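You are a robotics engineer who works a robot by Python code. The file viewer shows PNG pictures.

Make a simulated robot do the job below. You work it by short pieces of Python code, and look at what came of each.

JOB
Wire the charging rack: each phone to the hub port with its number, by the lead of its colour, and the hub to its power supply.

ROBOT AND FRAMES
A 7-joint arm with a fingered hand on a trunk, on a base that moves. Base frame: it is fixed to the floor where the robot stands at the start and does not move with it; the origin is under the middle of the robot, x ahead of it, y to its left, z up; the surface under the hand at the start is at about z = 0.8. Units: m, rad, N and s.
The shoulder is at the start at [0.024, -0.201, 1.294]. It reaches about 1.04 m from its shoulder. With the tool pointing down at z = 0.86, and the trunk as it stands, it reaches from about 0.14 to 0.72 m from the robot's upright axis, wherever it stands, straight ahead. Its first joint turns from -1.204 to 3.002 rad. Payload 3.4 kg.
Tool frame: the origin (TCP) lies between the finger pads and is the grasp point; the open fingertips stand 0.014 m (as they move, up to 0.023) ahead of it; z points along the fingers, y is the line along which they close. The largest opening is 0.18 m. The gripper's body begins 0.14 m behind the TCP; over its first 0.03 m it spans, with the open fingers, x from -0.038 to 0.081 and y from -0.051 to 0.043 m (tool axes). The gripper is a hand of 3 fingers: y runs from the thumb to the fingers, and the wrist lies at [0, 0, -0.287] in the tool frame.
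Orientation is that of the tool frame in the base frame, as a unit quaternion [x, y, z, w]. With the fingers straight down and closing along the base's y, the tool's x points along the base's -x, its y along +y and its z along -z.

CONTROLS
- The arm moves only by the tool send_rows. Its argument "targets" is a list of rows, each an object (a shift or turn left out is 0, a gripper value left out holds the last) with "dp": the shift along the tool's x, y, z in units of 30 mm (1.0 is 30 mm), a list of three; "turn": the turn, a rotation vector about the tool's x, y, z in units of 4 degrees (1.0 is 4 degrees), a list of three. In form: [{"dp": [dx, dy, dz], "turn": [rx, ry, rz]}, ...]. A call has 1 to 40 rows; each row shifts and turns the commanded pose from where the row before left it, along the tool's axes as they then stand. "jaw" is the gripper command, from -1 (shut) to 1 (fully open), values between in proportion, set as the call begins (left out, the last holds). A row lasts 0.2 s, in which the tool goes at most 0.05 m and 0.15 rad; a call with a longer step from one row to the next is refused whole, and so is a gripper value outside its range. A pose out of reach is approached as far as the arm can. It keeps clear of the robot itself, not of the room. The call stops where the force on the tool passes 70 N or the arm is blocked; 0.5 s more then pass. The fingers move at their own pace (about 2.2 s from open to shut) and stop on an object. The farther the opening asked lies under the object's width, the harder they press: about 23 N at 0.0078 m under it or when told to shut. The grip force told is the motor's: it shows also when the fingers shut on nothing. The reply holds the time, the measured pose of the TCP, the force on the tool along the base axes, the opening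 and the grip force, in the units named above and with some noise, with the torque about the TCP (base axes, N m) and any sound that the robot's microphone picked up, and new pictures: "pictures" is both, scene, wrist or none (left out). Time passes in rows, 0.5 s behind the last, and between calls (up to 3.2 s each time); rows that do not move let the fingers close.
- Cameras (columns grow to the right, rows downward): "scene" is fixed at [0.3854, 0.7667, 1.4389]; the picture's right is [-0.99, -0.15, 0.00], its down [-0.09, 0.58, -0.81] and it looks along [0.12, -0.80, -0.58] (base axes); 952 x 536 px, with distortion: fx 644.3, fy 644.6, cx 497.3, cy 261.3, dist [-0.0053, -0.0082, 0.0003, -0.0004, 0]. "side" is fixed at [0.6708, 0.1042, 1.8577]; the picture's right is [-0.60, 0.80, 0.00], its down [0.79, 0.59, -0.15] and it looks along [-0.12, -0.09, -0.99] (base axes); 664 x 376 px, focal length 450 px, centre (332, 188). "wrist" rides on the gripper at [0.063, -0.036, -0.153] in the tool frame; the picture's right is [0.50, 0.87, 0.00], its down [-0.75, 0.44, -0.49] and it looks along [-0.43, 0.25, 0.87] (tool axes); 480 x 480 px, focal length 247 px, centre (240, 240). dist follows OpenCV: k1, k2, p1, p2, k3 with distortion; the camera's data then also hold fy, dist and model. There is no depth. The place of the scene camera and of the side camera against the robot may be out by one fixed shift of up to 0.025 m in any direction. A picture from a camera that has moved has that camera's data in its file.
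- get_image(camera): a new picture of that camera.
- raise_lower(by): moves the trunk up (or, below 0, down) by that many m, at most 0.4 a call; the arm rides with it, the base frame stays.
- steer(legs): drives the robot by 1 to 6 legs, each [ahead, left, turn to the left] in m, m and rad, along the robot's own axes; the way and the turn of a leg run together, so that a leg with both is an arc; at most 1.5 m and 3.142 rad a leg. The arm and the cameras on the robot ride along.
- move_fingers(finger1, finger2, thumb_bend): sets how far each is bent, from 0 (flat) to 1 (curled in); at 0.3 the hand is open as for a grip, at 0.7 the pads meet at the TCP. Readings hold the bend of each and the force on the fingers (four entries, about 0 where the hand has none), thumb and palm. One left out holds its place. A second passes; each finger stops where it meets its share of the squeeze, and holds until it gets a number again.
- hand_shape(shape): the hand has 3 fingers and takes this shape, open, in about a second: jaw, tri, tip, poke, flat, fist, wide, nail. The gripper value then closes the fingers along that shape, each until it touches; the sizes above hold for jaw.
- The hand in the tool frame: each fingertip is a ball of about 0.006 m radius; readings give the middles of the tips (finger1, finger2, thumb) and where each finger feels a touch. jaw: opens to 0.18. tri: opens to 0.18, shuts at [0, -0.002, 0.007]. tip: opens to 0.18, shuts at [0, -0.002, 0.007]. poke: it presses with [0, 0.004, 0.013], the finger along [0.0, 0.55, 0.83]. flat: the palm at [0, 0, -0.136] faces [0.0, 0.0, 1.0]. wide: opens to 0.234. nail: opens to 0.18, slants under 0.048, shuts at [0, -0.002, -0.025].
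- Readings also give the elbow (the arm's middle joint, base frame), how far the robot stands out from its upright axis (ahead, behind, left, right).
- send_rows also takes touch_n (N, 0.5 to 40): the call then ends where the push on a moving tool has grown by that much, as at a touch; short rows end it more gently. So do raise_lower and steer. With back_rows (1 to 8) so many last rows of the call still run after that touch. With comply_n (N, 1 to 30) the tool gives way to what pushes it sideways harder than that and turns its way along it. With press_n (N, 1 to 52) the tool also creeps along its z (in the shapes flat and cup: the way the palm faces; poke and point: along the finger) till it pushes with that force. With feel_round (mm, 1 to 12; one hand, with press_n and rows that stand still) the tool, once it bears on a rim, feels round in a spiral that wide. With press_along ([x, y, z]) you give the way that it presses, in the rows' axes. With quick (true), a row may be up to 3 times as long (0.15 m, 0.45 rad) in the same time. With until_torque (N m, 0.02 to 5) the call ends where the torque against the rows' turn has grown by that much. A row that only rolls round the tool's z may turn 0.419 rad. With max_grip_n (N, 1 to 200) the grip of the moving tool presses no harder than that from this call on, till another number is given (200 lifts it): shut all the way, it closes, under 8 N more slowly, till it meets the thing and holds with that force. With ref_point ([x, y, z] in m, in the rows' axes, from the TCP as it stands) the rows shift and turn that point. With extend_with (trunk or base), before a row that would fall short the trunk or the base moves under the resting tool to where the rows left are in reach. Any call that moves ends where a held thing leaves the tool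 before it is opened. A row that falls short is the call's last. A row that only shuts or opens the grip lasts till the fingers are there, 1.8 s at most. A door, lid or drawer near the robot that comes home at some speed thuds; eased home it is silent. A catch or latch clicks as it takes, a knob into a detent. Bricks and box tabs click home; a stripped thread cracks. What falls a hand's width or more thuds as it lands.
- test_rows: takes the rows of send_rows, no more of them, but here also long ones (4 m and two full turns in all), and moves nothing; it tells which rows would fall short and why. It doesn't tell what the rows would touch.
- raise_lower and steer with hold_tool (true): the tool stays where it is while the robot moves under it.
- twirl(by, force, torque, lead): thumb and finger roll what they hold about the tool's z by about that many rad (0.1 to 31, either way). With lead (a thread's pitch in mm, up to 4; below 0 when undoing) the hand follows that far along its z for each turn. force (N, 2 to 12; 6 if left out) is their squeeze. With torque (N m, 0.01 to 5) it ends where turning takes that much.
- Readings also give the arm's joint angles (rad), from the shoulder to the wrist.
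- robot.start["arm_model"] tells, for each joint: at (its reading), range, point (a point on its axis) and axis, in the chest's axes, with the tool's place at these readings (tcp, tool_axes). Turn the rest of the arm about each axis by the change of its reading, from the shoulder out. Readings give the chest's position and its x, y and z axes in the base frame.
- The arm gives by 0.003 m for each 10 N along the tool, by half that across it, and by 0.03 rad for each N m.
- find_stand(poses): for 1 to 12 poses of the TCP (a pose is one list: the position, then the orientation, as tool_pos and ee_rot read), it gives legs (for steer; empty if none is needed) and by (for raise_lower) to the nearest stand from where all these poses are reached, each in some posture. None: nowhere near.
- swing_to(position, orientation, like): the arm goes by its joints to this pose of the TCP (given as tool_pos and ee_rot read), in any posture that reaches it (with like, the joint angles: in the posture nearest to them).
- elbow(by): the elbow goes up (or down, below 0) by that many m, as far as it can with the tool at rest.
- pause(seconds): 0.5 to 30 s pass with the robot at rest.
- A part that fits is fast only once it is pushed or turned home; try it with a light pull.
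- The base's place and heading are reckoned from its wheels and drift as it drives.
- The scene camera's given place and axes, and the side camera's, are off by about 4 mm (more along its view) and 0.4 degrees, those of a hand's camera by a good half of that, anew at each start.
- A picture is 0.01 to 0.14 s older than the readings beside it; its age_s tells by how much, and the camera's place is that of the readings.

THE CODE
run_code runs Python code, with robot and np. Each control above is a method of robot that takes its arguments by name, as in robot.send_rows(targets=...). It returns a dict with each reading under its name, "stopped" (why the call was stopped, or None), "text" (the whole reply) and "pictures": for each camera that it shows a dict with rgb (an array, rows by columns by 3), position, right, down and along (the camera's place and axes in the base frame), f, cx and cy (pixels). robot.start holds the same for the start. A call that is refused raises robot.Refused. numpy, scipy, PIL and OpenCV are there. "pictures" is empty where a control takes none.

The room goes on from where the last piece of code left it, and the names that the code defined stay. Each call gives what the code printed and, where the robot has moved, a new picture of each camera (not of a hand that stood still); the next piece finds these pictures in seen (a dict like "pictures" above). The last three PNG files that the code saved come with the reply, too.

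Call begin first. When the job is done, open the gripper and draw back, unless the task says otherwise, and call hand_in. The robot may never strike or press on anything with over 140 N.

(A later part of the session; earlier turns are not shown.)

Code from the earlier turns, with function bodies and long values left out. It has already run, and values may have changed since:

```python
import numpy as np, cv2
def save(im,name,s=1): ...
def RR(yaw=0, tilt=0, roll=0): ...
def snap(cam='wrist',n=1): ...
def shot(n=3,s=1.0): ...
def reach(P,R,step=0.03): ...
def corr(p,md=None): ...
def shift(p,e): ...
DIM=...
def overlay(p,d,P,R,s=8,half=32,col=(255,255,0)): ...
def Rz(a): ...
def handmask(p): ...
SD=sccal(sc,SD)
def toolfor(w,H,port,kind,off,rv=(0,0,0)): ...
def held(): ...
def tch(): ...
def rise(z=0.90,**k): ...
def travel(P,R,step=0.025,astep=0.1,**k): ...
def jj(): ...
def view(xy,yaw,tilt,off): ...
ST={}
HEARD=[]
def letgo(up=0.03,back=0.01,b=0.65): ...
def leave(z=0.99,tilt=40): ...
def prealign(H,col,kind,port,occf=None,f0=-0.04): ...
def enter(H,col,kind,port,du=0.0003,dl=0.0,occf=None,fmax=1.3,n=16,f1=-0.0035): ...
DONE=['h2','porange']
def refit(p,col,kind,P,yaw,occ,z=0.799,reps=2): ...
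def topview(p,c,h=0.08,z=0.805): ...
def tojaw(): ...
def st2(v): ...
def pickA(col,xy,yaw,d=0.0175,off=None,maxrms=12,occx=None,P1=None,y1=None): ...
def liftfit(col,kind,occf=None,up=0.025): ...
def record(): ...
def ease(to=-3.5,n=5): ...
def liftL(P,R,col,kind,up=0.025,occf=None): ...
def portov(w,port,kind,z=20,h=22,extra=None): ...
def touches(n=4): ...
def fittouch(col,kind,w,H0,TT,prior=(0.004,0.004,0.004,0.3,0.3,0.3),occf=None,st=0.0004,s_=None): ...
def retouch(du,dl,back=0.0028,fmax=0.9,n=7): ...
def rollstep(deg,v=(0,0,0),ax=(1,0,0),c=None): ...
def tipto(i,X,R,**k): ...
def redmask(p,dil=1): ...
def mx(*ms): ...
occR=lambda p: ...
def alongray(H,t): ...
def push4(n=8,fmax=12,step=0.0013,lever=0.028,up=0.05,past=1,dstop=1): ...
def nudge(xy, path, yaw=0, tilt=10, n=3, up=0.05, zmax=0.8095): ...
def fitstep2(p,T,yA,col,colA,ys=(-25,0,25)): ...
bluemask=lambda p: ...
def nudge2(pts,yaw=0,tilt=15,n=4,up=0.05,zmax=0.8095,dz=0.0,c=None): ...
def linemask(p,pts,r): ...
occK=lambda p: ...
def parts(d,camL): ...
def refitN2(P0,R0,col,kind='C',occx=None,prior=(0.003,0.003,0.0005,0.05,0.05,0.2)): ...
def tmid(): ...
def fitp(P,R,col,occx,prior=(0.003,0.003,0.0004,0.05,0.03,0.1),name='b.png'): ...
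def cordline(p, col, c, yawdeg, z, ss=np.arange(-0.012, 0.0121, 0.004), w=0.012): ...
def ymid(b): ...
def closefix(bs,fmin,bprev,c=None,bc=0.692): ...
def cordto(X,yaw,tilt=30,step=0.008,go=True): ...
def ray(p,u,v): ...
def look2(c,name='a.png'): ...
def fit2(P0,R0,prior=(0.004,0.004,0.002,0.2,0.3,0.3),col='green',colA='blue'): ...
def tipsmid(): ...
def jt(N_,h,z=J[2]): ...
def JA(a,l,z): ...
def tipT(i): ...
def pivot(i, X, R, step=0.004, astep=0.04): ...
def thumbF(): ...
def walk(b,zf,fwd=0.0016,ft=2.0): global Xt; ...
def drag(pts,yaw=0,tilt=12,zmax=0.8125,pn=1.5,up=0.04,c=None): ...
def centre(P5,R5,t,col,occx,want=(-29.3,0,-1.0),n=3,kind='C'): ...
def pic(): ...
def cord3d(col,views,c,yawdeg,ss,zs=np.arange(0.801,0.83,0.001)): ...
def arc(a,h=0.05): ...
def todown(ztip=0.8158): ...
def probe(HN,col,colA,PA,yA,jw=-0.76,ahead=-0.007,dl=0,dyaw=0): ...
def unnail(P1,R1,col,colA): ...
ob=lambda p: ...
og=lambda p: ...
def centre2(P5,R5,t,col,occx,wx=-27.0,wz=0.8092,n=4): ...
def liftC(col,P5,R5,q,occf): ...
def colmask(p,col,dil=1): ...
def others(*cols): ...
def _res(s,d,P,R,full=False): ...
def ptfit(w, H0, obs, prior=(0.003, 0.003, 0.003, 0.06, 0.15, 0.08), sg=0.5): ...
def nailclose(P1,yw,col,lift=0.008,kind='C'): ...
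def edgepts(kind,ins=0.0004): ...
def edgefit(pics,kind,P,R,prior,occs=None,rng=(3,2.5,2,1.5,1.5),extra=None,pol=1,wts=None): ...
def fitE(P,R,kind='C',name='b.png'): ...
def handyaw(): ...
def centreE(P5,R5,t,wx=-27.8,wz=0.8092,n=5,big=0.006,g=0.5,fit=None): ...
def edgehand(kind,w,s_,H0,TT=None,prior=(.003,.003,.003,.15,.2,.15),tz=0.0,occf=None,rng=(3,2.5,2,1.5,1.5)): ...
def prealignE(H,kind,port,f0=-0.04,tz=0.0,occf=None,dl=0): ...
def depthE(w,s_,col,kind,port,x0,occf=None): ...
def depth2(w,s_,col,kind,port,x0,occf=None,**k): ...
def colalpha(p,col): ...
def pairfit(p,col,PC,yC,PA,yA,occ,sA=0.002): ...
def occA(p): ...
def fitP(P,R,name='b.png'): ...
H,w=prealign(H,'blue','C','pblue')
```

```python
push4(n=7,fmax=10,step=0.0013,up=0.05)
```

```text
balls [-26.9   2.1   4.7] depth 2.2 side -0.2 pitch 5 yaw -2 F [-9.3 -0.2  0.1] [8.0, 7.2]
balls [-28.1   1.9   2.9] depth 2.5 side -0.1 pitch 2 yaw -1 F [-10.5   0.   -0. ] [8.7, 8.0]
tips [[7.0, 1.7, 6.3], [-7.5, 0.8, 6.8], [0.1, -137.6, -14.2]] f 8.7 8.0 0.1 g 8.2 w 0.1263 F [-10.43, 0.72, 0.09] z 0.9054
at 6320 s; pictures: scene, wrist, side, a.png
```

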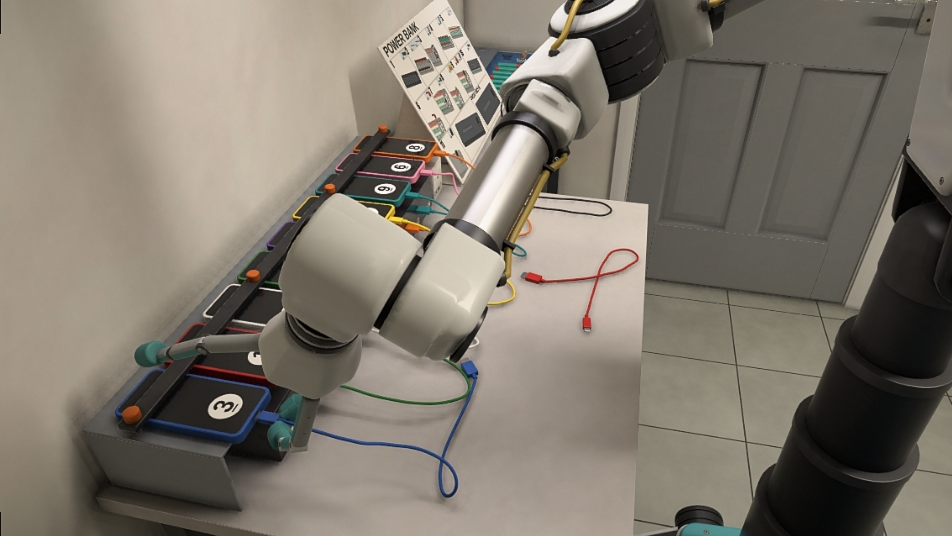

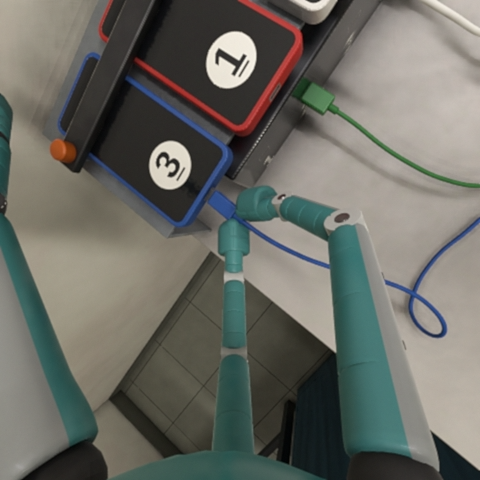

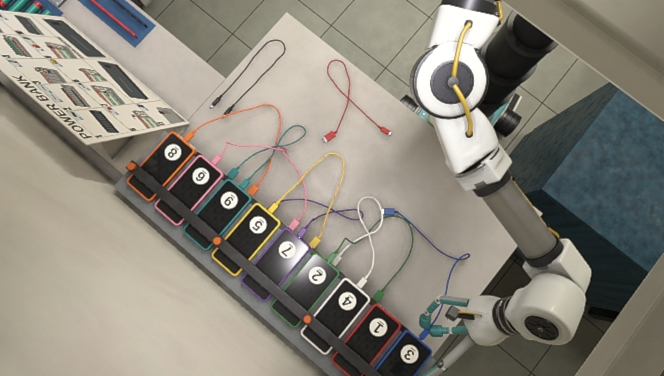

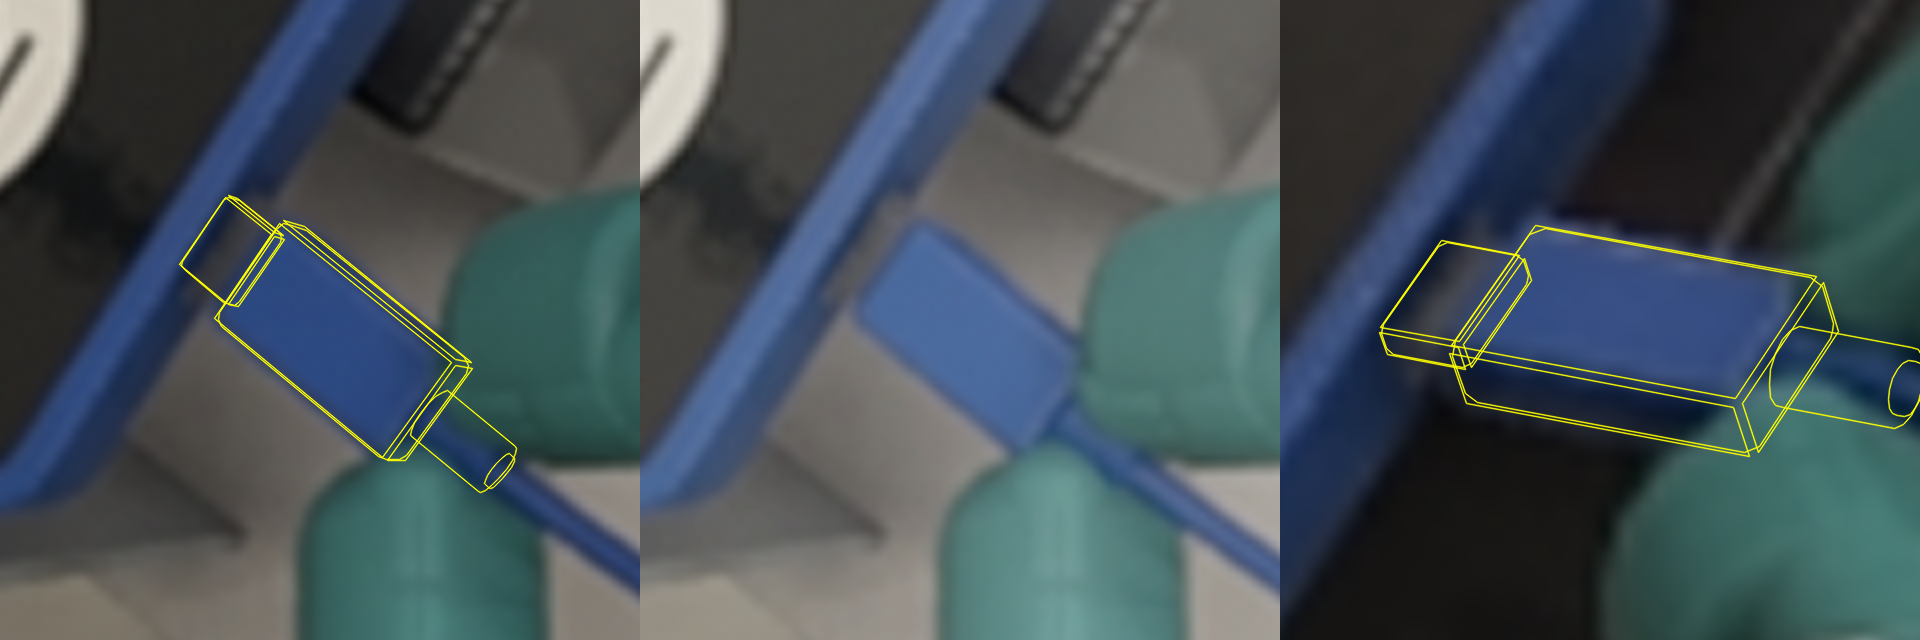

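```python
print(HEARD[-3:])
st2([0.0002,0,-0.0009])
print(HEARD[-3:])
```

```text
[(5791.1, 'snap'), (6035.3, 'snap'), (6144.6, 'snap')]
   HEARD snap at 6323.0
balls [-22.9   1.4   2.2] depth 3.1 side -0.1 pitch -0 yaw -0 F [-8.1  0.1 -0.2] [7.3, 7.0]
[(6035.3, 'snap'), (6144.6, 'snap'), (6323.0, 'snap')]
at 6324 s; pictures: scene, wrist, side
```

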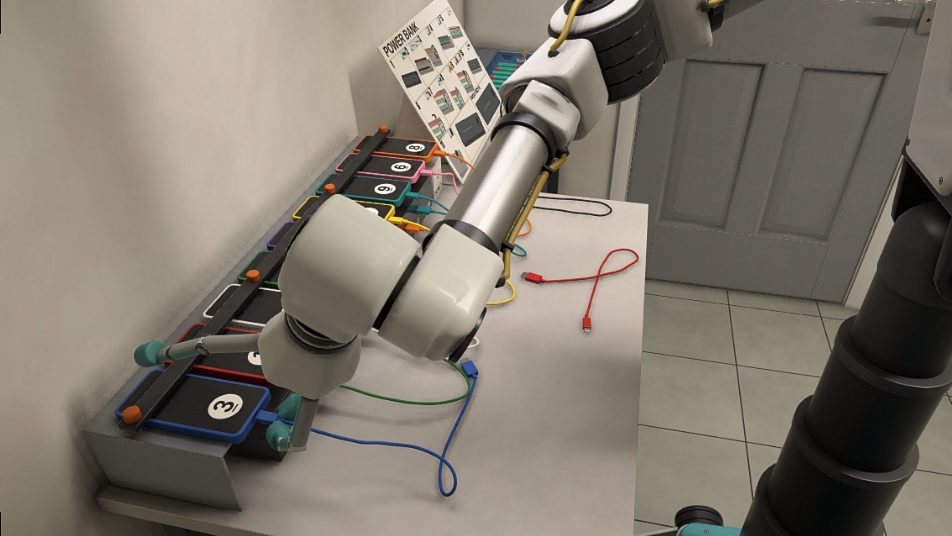

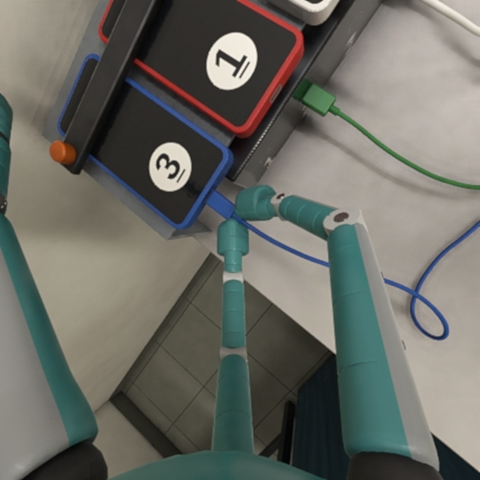

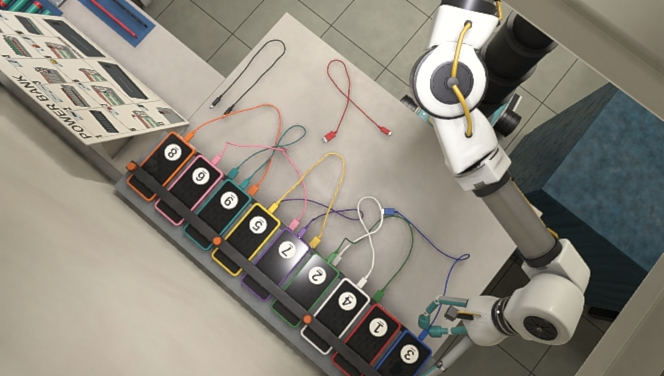

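```python
print(np.round(ST['x'],4))
x=np.array(ST['x'],float); x[0]=0.006; ST['x']=x
ease();letgo(b=0.65);record();leave()
print(DONE)
```

```text
[ 0.0031 -0.0001 -0.0075 -0.0015  0.    ]
  F [-6.   0.2 -0.2] [6.7, 6.4]
  F [-4.5 -0.3 -0.4] [6.3, 5.9]
  F [-3.3 -0.2 -0.4] [5.8, 5.6]
tips [[16.6, 8.0, 7.3], [-14.9, 8.4, 7.1], [0.1, -137.6, -14.2]] f 0.1 0.0 0.1 g 0.0 w 0.1334 F [0.04, 0.08, -0.14] z 0.9037
balls [-43.7  -1.2  26.9] depth 4.4 side -0.2 pitch 2 yaw -0 F [0.  0.1 0. ] [0.0, 0.0]
['h2', 'porange', 'h8', 'pteal', 'h9', 'ppurple', 'h7', 'h6', 'ppink', 'pgreen', 'pyellow', 'h5', 'pwhite', 'h4', 'pblue'] {'pteal': 6.2, 'h9': 9.3, 'ppurple': np.float64(6.2), 'h7': np.float64(9.2), 'h6': 8.2, 'ppink': 5.4, 'pgreen': 4.9, 'pyellow': 5.1, 'h5': 8.3, 'pwhite': 6.3, 'h4': 7.5, 'pblue': 4.4}
['h2', 'porange', 'h8', 'pteal', 'h9', 'ppurple', 'h7', 'h6', 'ppink', 'pgreen', 'pyellow', 'h5', 'pwhite', 'h4', 'pblue']
at 6338 s; pictures: scene, wrist, side, a.png
```

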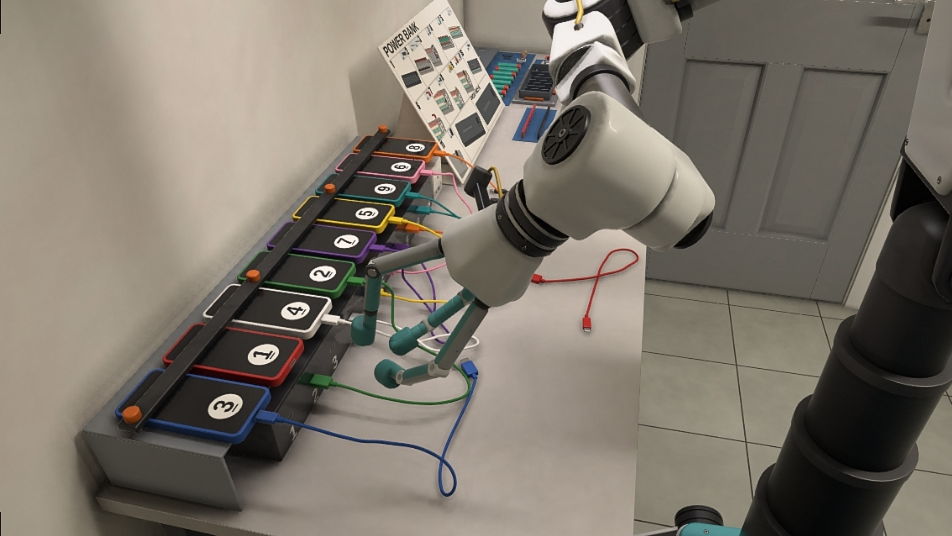

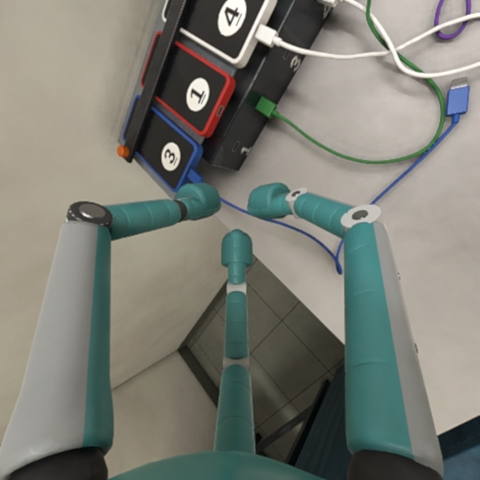

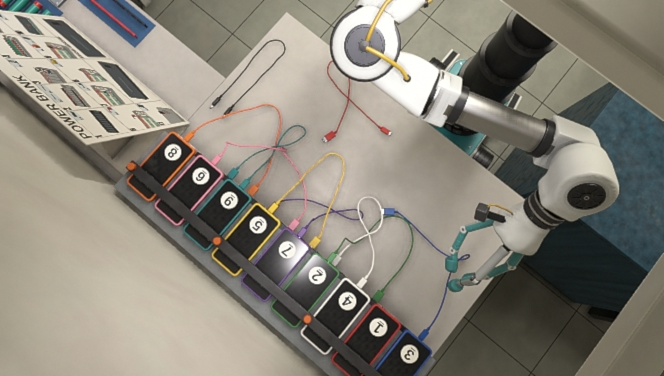

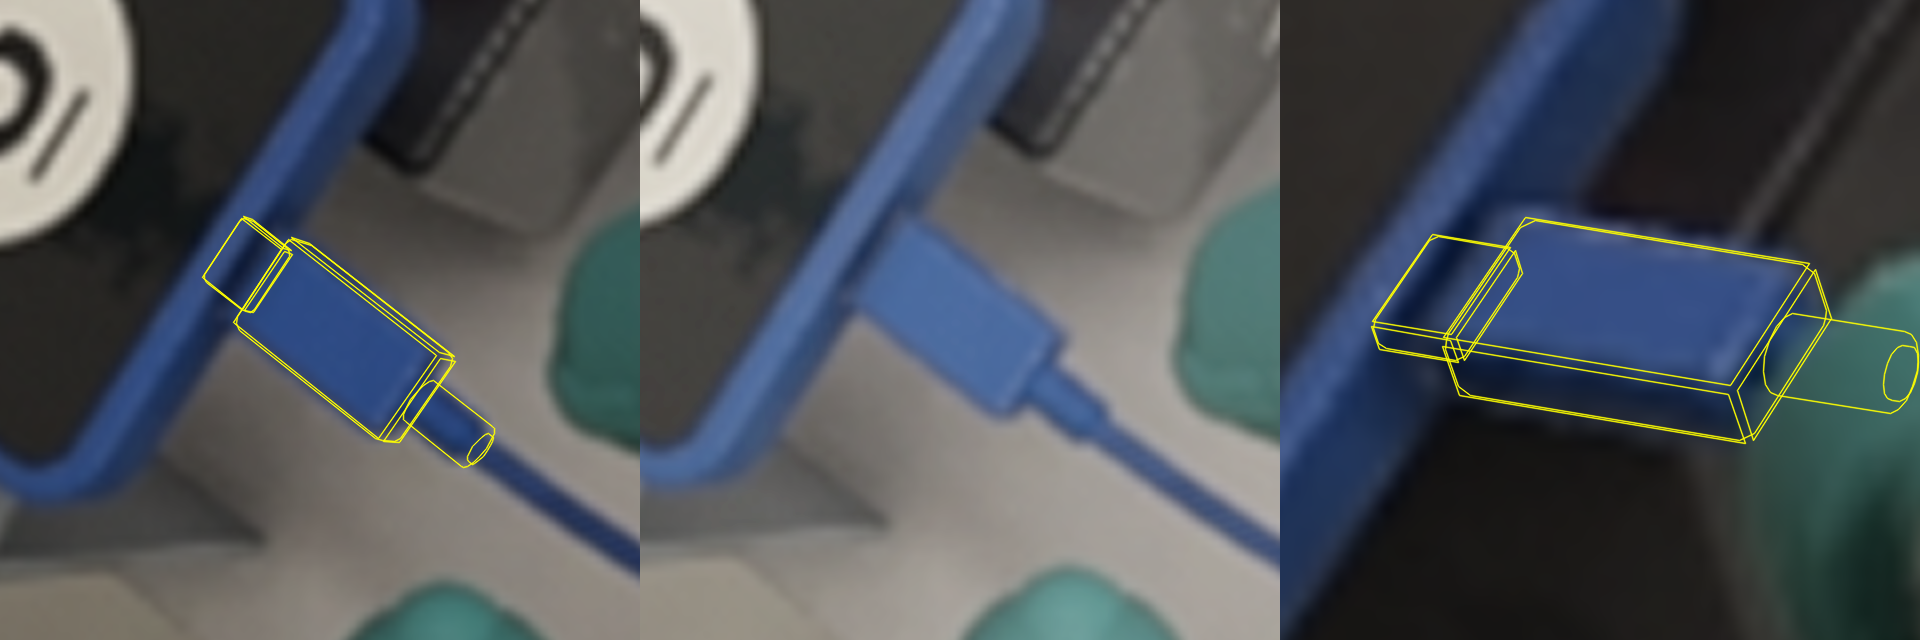

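```python
import inspect
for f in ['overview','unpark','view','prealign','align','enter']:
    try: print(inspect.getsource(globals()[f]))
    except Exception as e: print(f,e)
s_=shift(snap('scene',4),SD)
save(np.hstack([topview(s_,(0.50,0.22),0.36,0.803),topview(s_,(0.45,-0.05),0.36,0.803)]),'a.png')
```

```text
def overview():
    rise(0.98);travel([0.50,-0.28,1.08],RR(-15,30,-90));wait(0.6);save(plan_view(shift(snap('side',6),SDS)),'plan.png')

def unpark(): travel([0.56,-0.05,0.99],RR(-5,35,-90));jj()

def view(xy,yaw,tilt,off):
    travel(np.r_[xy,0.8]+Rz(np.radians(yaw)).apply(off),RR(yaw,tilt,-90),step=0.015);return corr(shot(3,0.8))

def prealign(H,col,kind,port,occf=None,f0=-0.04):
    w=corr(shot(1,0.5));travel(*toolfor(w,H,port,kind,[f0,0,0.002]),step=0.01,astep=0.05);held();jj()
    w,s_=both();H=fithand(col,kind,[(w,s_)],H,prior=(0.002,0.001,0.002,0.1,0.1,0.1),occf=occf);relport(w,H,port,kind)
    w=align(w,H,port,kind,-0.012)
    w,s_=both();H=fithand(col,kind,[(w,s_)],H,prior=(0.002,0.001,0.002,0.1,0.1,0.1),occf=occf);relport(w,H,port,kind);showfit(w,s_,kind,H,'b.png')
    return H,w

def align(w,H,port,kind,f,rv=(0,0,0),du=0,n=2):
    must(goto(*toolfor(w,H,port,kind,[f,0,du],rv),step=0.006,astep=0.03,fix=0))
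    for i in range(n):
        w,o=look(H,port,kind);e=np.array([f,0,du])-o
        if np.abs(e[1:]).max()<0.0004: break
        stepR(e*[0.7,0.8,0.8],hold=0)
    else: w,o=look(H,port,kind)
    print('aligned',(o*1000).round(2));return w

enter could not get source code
at 6338 s; pictures: a.png
```

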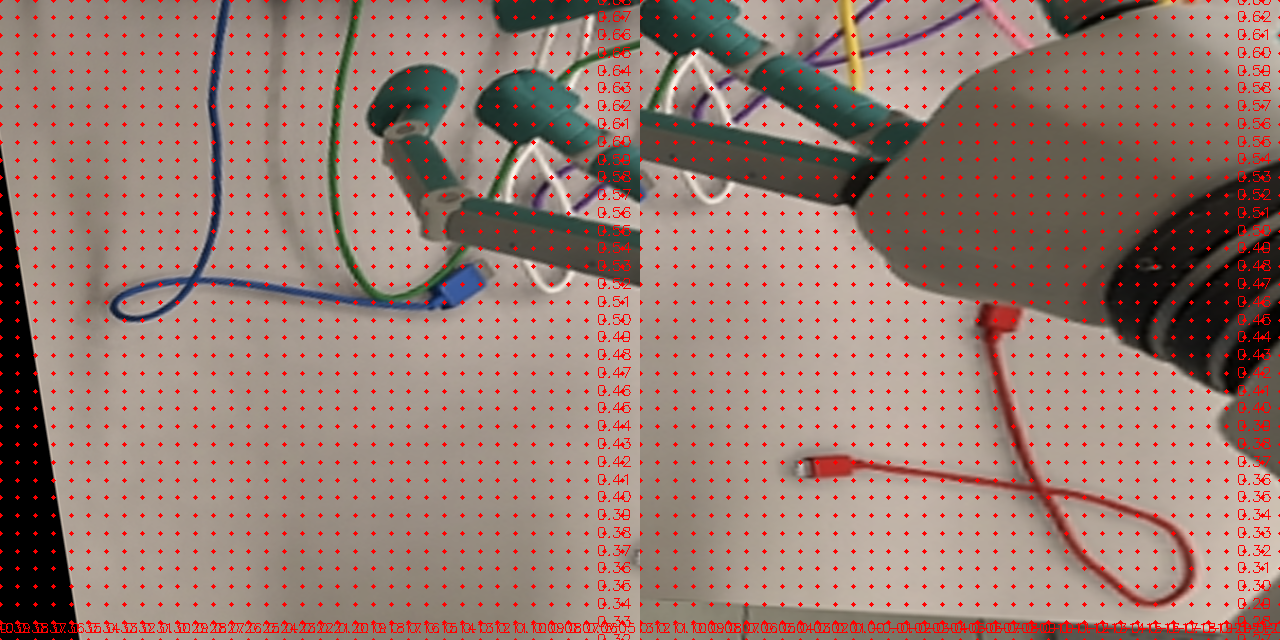

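```python
travel([0.47,0.22,0.96],RR(-35,45,-90),step=0.02)
p=view((0.525,0.13),-52,45,(-0.05,0.055,0.085))
PA,yA=refit(p,'blue','A',np.array([0.526,0.130]),np.radians(-55),handmask(p),reps=3)
s_=shift(snap('scene',4),SD)
save(np.hstack([topview(p,(0.52,0.15),0.14,0.805),overlay(p,DIM['A'],PA,Rz(yA),8,40)]),'a.png');jj()
```

```text
refit blue A [0.5249 0.1329] -56.1 rms 6.7
q [1.34, -0.14, -2.16, 1.57, 1.03, -1.77, -0.33] elbow [0.41, 0.04, 1.27]
at 6343 s; pictures: scene, wrist, side, a.png
```

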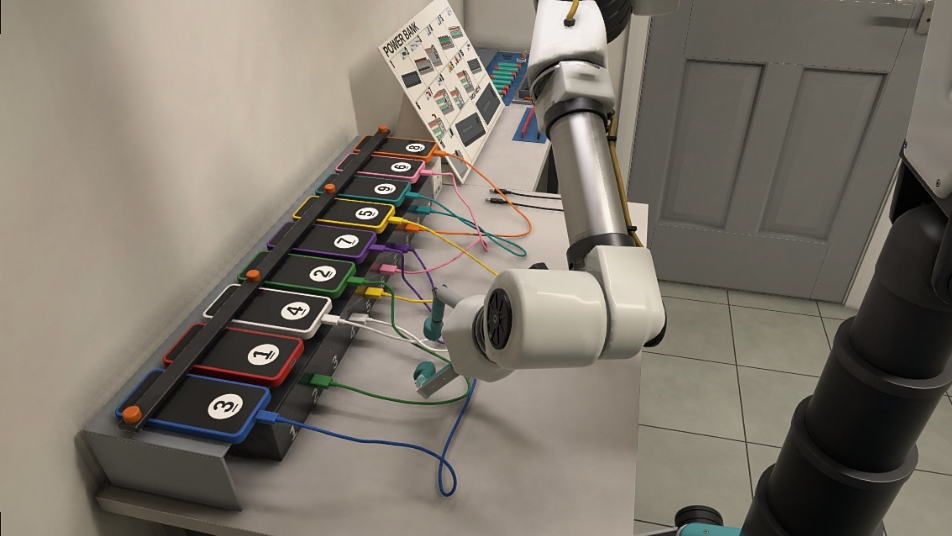

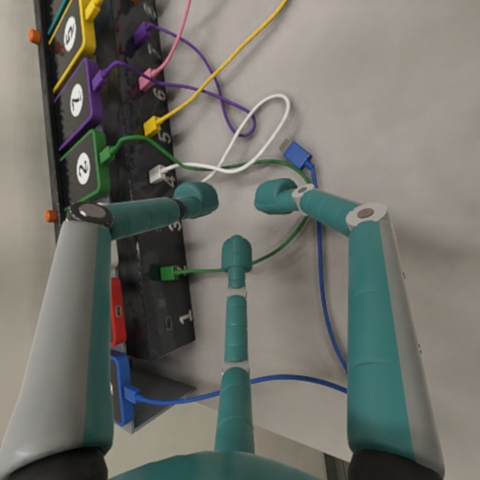

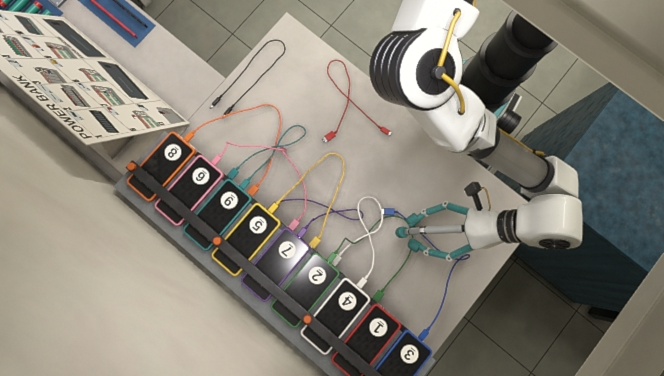

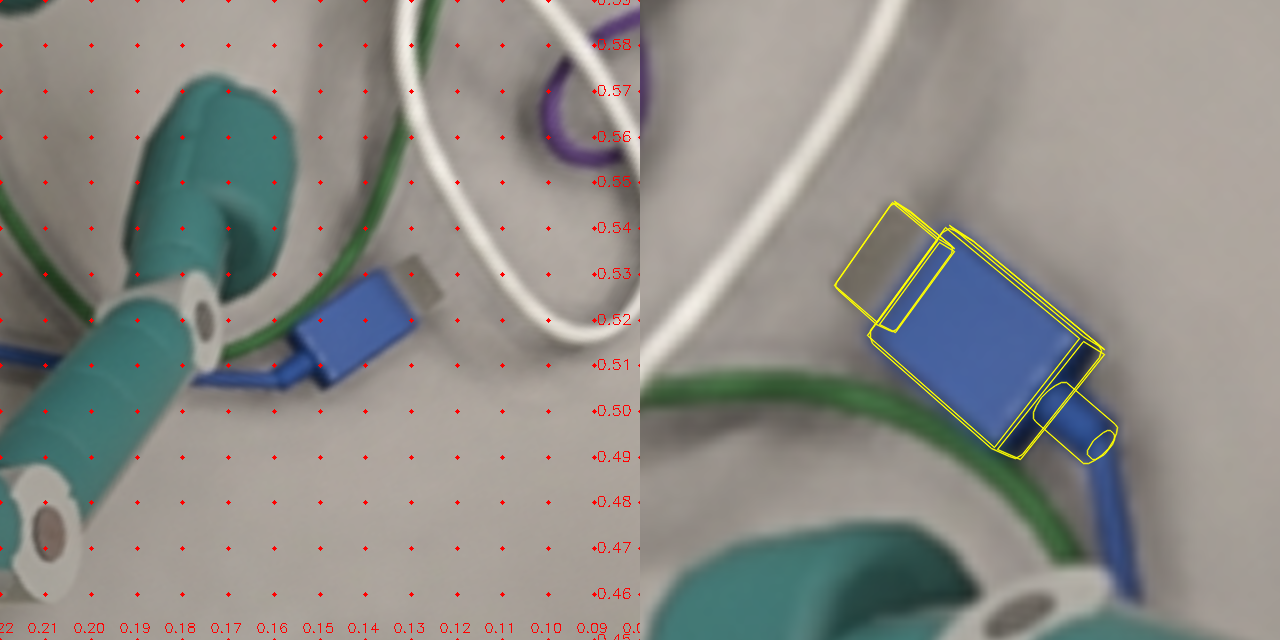

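```python
c=PA+Rz(yA).apply([-0.011,-0.001,0]);print(c)
rise(0.9)
drag([c[:2],(0.49,0.148),(0.468,0.158),(0.45,0.168)],yaw=-20,zmax=0.817,pn=1.5)
rise(0.9);tojaw()
p=view((0.46,0.155),-52,45,(-0.05,0.055,0.075))
save(topview(p,(0.46,0.16),0.14,0.805),'a.png')
```

```text
[0.518  0.1415 0.8025]
down True [0.516  0.1415 0.8147] [0.0, 0.0, 0.0, 0.0, 1.6, 0.0]
None [-0.7, -0.2, -0.4] [0.4898 0.1486 0.8156] 0.0
None [-0.5, -0.4, 0.6] [0.468  0.1559 0.8106] 0.0
None [-0.2, 1.4, -0.1] [0.452  0.1697 0.8081] 0.1
at 6371 s; pictures: scene, wrist, side, b.png, a.png
```

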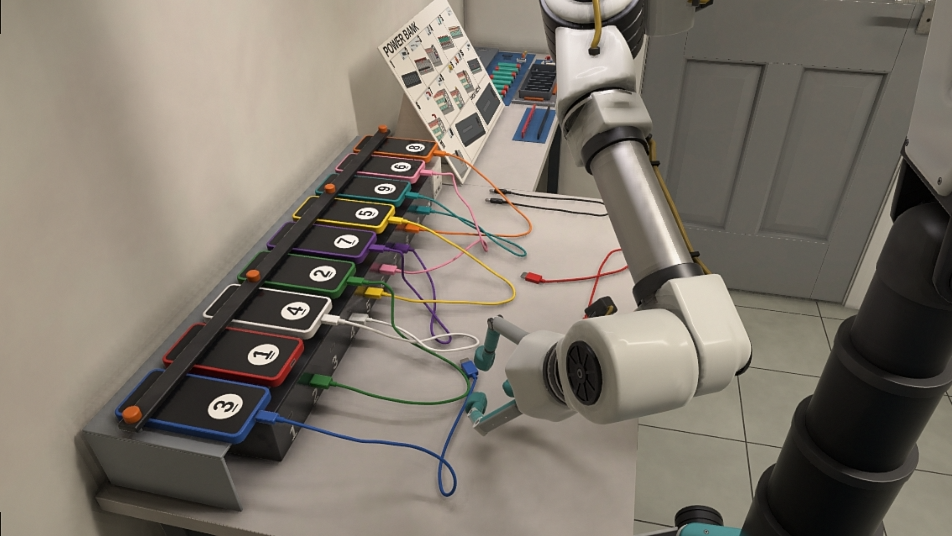

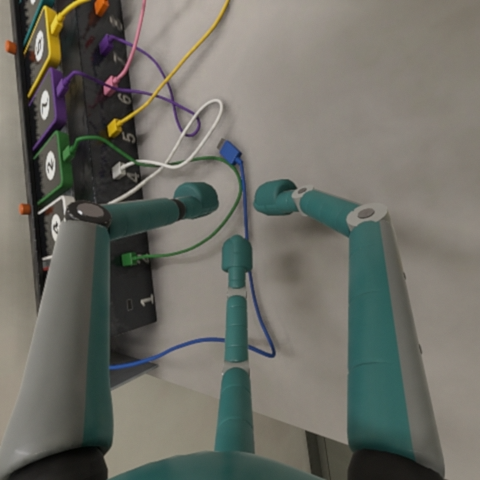

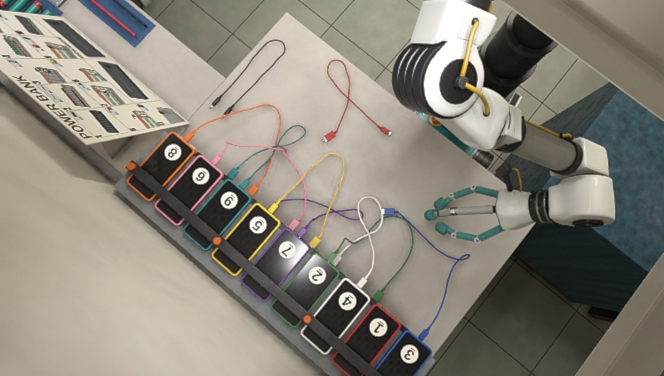

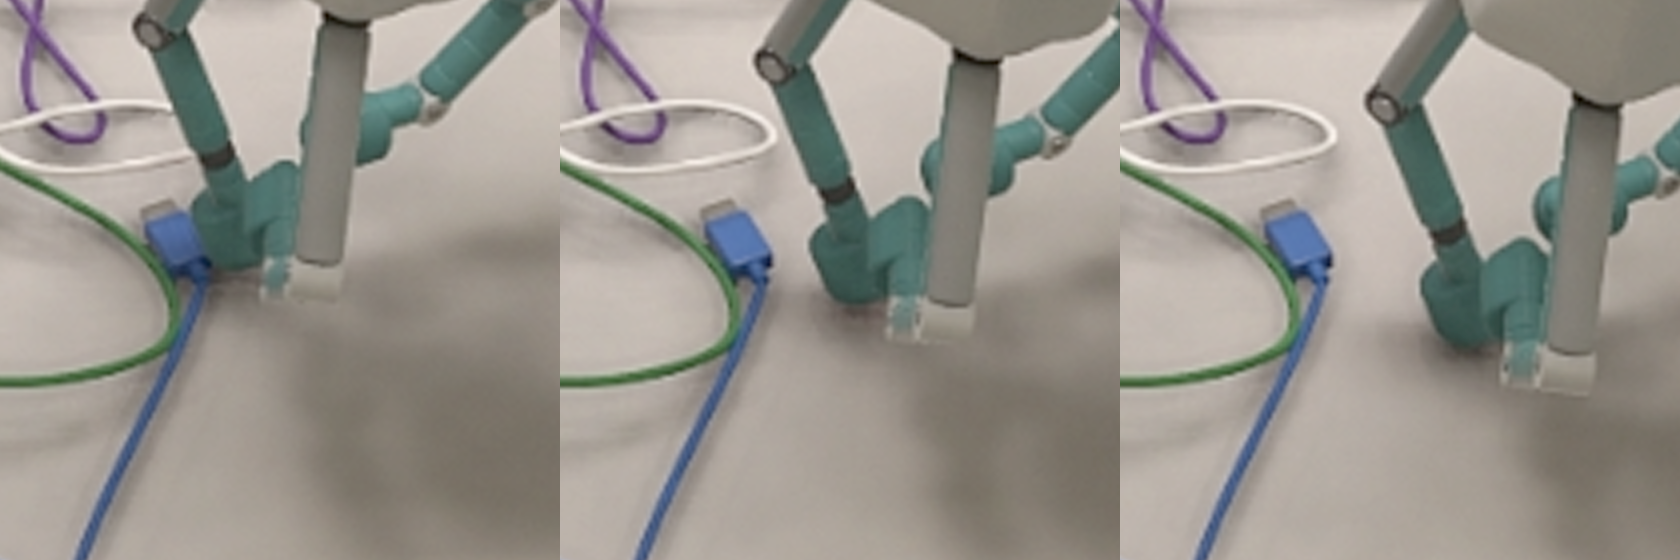

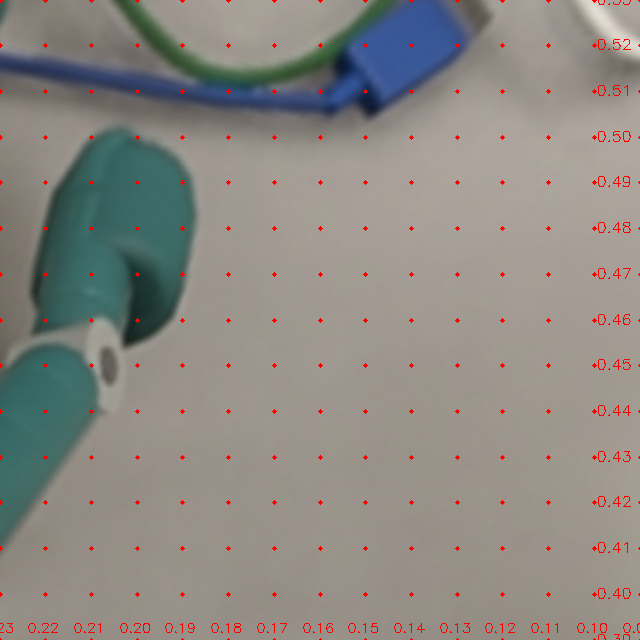

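```python
rise(0.9)
nudge((0.536,0.238),[(-0.03,-0.004),(-0.025,-0.03),(-0.03,-0.012),(-0.015,0)],yaw=-10)
rise(0.9);tojaw()
p=view((0.47,0.14),-52,45,(-0.05,0.065,0.085))
save(topview(p,(0.48,0.16),0.14,0.805),'a.png')
```

```text
down True [0.5373 0.2354 0.8067]
None [0.5, 0.3, 2.4] [0.5092 0.2326 0.806 ]
None [-0.6, 0.2, -0.2] [0.4802 0.2025 0.8073]
None [0.6, 0.6, 2.8] [0.4529 0.1901 0.8058]
stopped in row 4: th [1.8, -0.3, 4.3] [0.4365 0.1909 0.8077]
at 6402 s; pictures: scene, wrist, side, a.png
```

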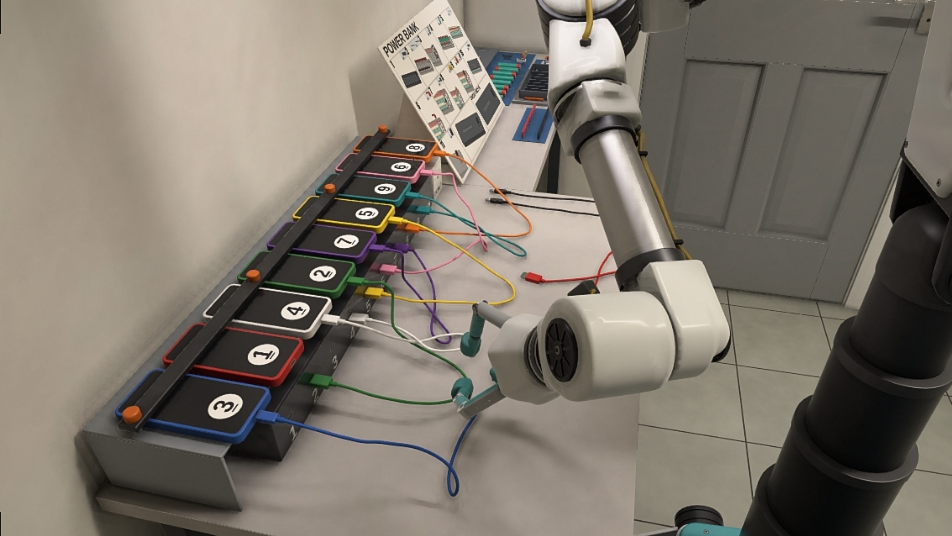

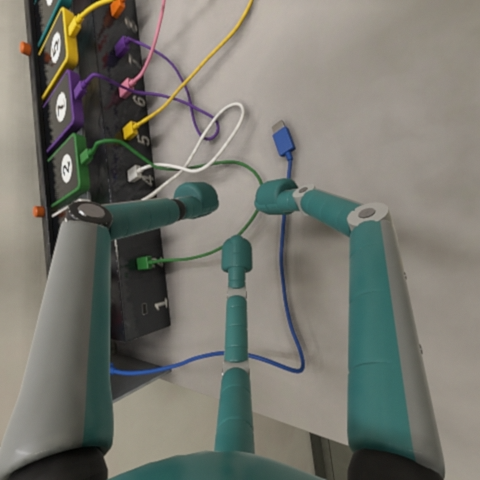

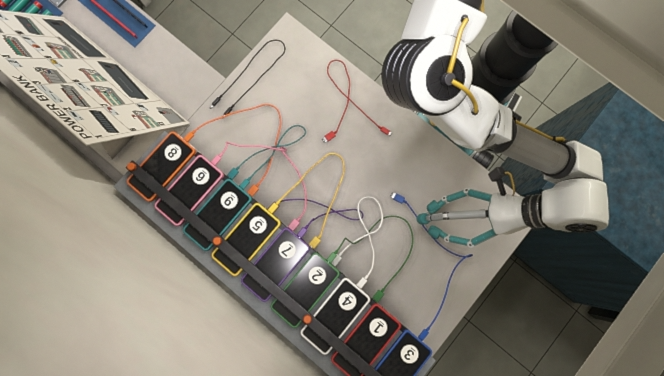

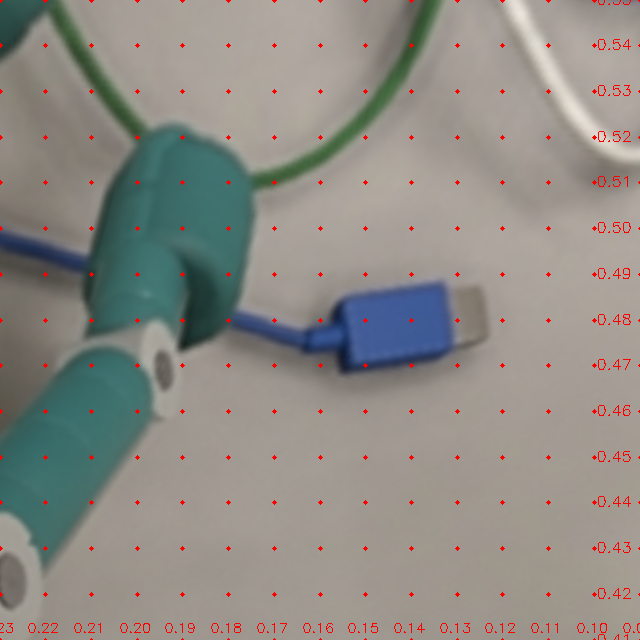

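```python
PA,yA=refit(p,'blue','A',np.array([0.4805,0.1325]),np.radians(-82),handmask(p),reps=3)
print(robot.start['arm_model'][5]['range'] if isinstance(robot.start['arm_model'],list) else [j['range'] for j in robot.start['arm_model']['joints']] if 'joints' in robot.start['arm_model'] else robot.start['arm_model'].keys())
p=view(PA[:2],np.degrees(yA),45,(-0.05,0.055,0.06));jj()
PA,yA=refit(p,'blue','A',PA,yA,handmask(p),reps=3)
save(np.hstack([topview(p,PA[:2],0.1,0.805),cv2.resize(overlay(p,DIM['A'],PA,Rz(yA),8,40),(640,640))]),'a.png')
```

```text
refit blue A [0.4807 0.1318] -82.2 rms 5.3
dict_keys(['at', 'range', 'point', 'axis', 'slides', 'tcp', 'tool_axes'])
q [1.18, -0.24, -2.01, 1.13, 1.19, -1.88, -0.19] elbow [0.38, 0.08, 1.22]
refit blue A [0.4808 0.1329] -81.7 rms 6.3
at 6405 s; pictures: scene, wrist, side, a.png
```

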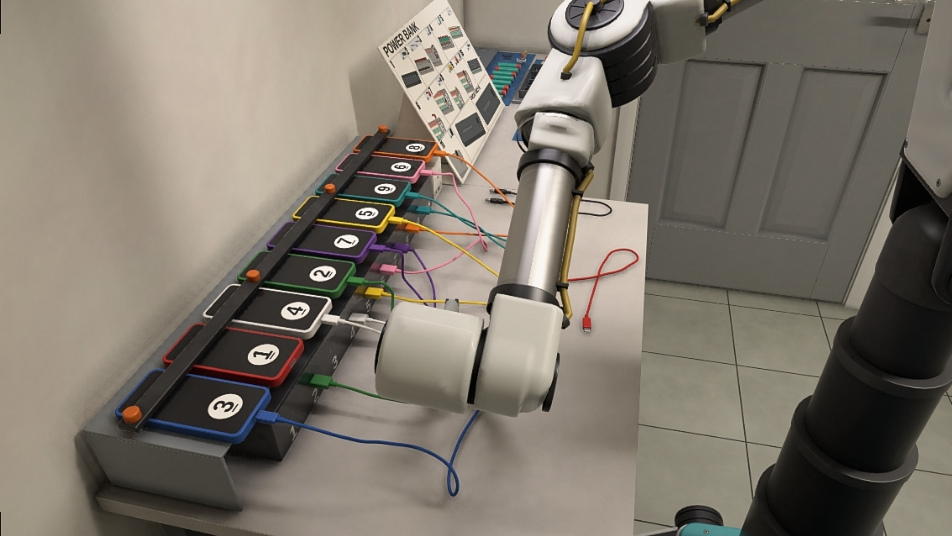

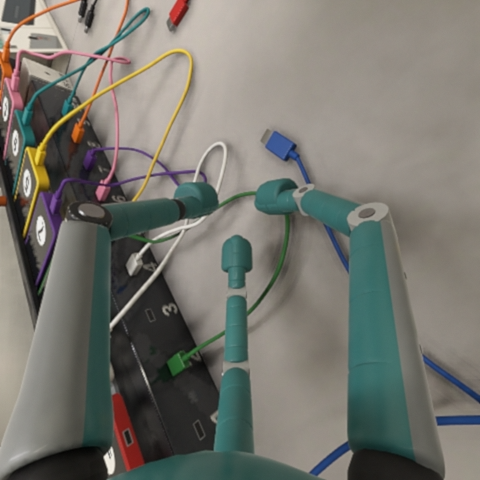

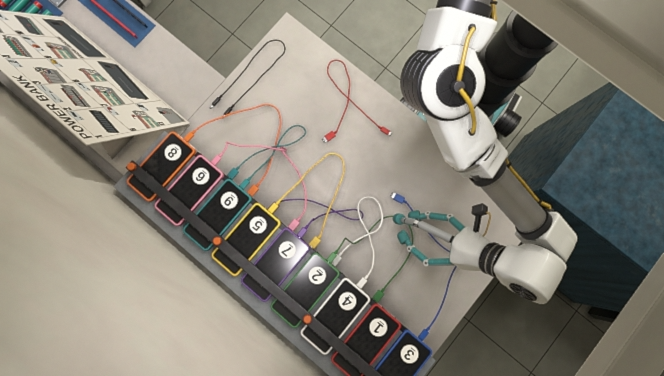

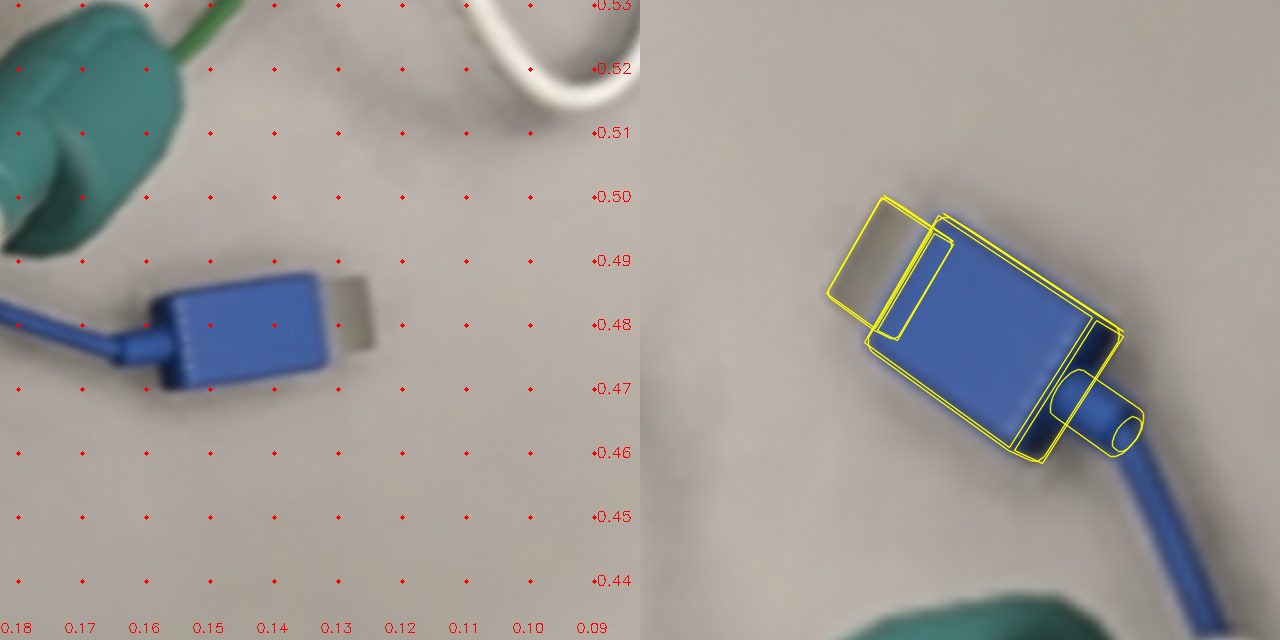

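```python
print(np.round(robot.start['arm_model']['range'],2).tolist())
pickA('blue',None,None,P1=PA,y1=yA)
H=liftfit('blue','A',occf=others('green'));jj()
```

```text
[[-1.15, 2.97], [-0.4, 2.57], [-2.57, 2.57], [0.03, 2.51], [-2.86, 2.86], [-2.01, 2.01], [-3.0, 3.0]]
refit blue A [0.4814 0.132 ] -82.1 rms 6.1
recheck [1.7 0.2 0. ] -0.3
down True [0.8069 0.8073 0.8261]
seat F [-0.2 -0.1  1.2] tip z [0.8075 0.807 ] [0.4, 0.6]
tips [[11.1, 5.2, 4.5], [-12.6, 5.4, 7.1], [0.0, -43.7, 7.9]] f 4.3 4.2 0.0 g 4.4 w 0.0352 F [0.19, 0.04, -0.02] z 0.8187
   touch [[6.9, 5.1, 6.0], [-9.3, 4.9, 5.9]] below centre [ 1.  -1.2] tip z [0.8118 0.8099]
tips [[10.7, 0.4, 3.5], [-13.3, 1.9, 6.4], [0.2, -51.7, 7.8]] f 8.5 8.5 0.0 g 8.2 w 0.0376 F [-0.23, 0.24, 0.28] z 0.8187
   touch [[7.0, 1.1, 5.5], [-8.8, 2.1, 6.1]] below centre [ 1.9 -0. ] tip z [0.816  0.8128]
no rack features
in hand: d(f,l,u) mm [ 0.9 -3.4 -1.2] roll,pitch,yaw [-6.  -1.7 -1.1] +- [0.43 0.24 0.58] [2.  1.1 0.9] rms 5.9
q [1.2, -0.12, -2.08, 1.41, 1.23, -1.88, -0.01] elbow [0.39, 0.03, 1.22]
at 6426 s; pictures: scene, wrist, side, a.png
```

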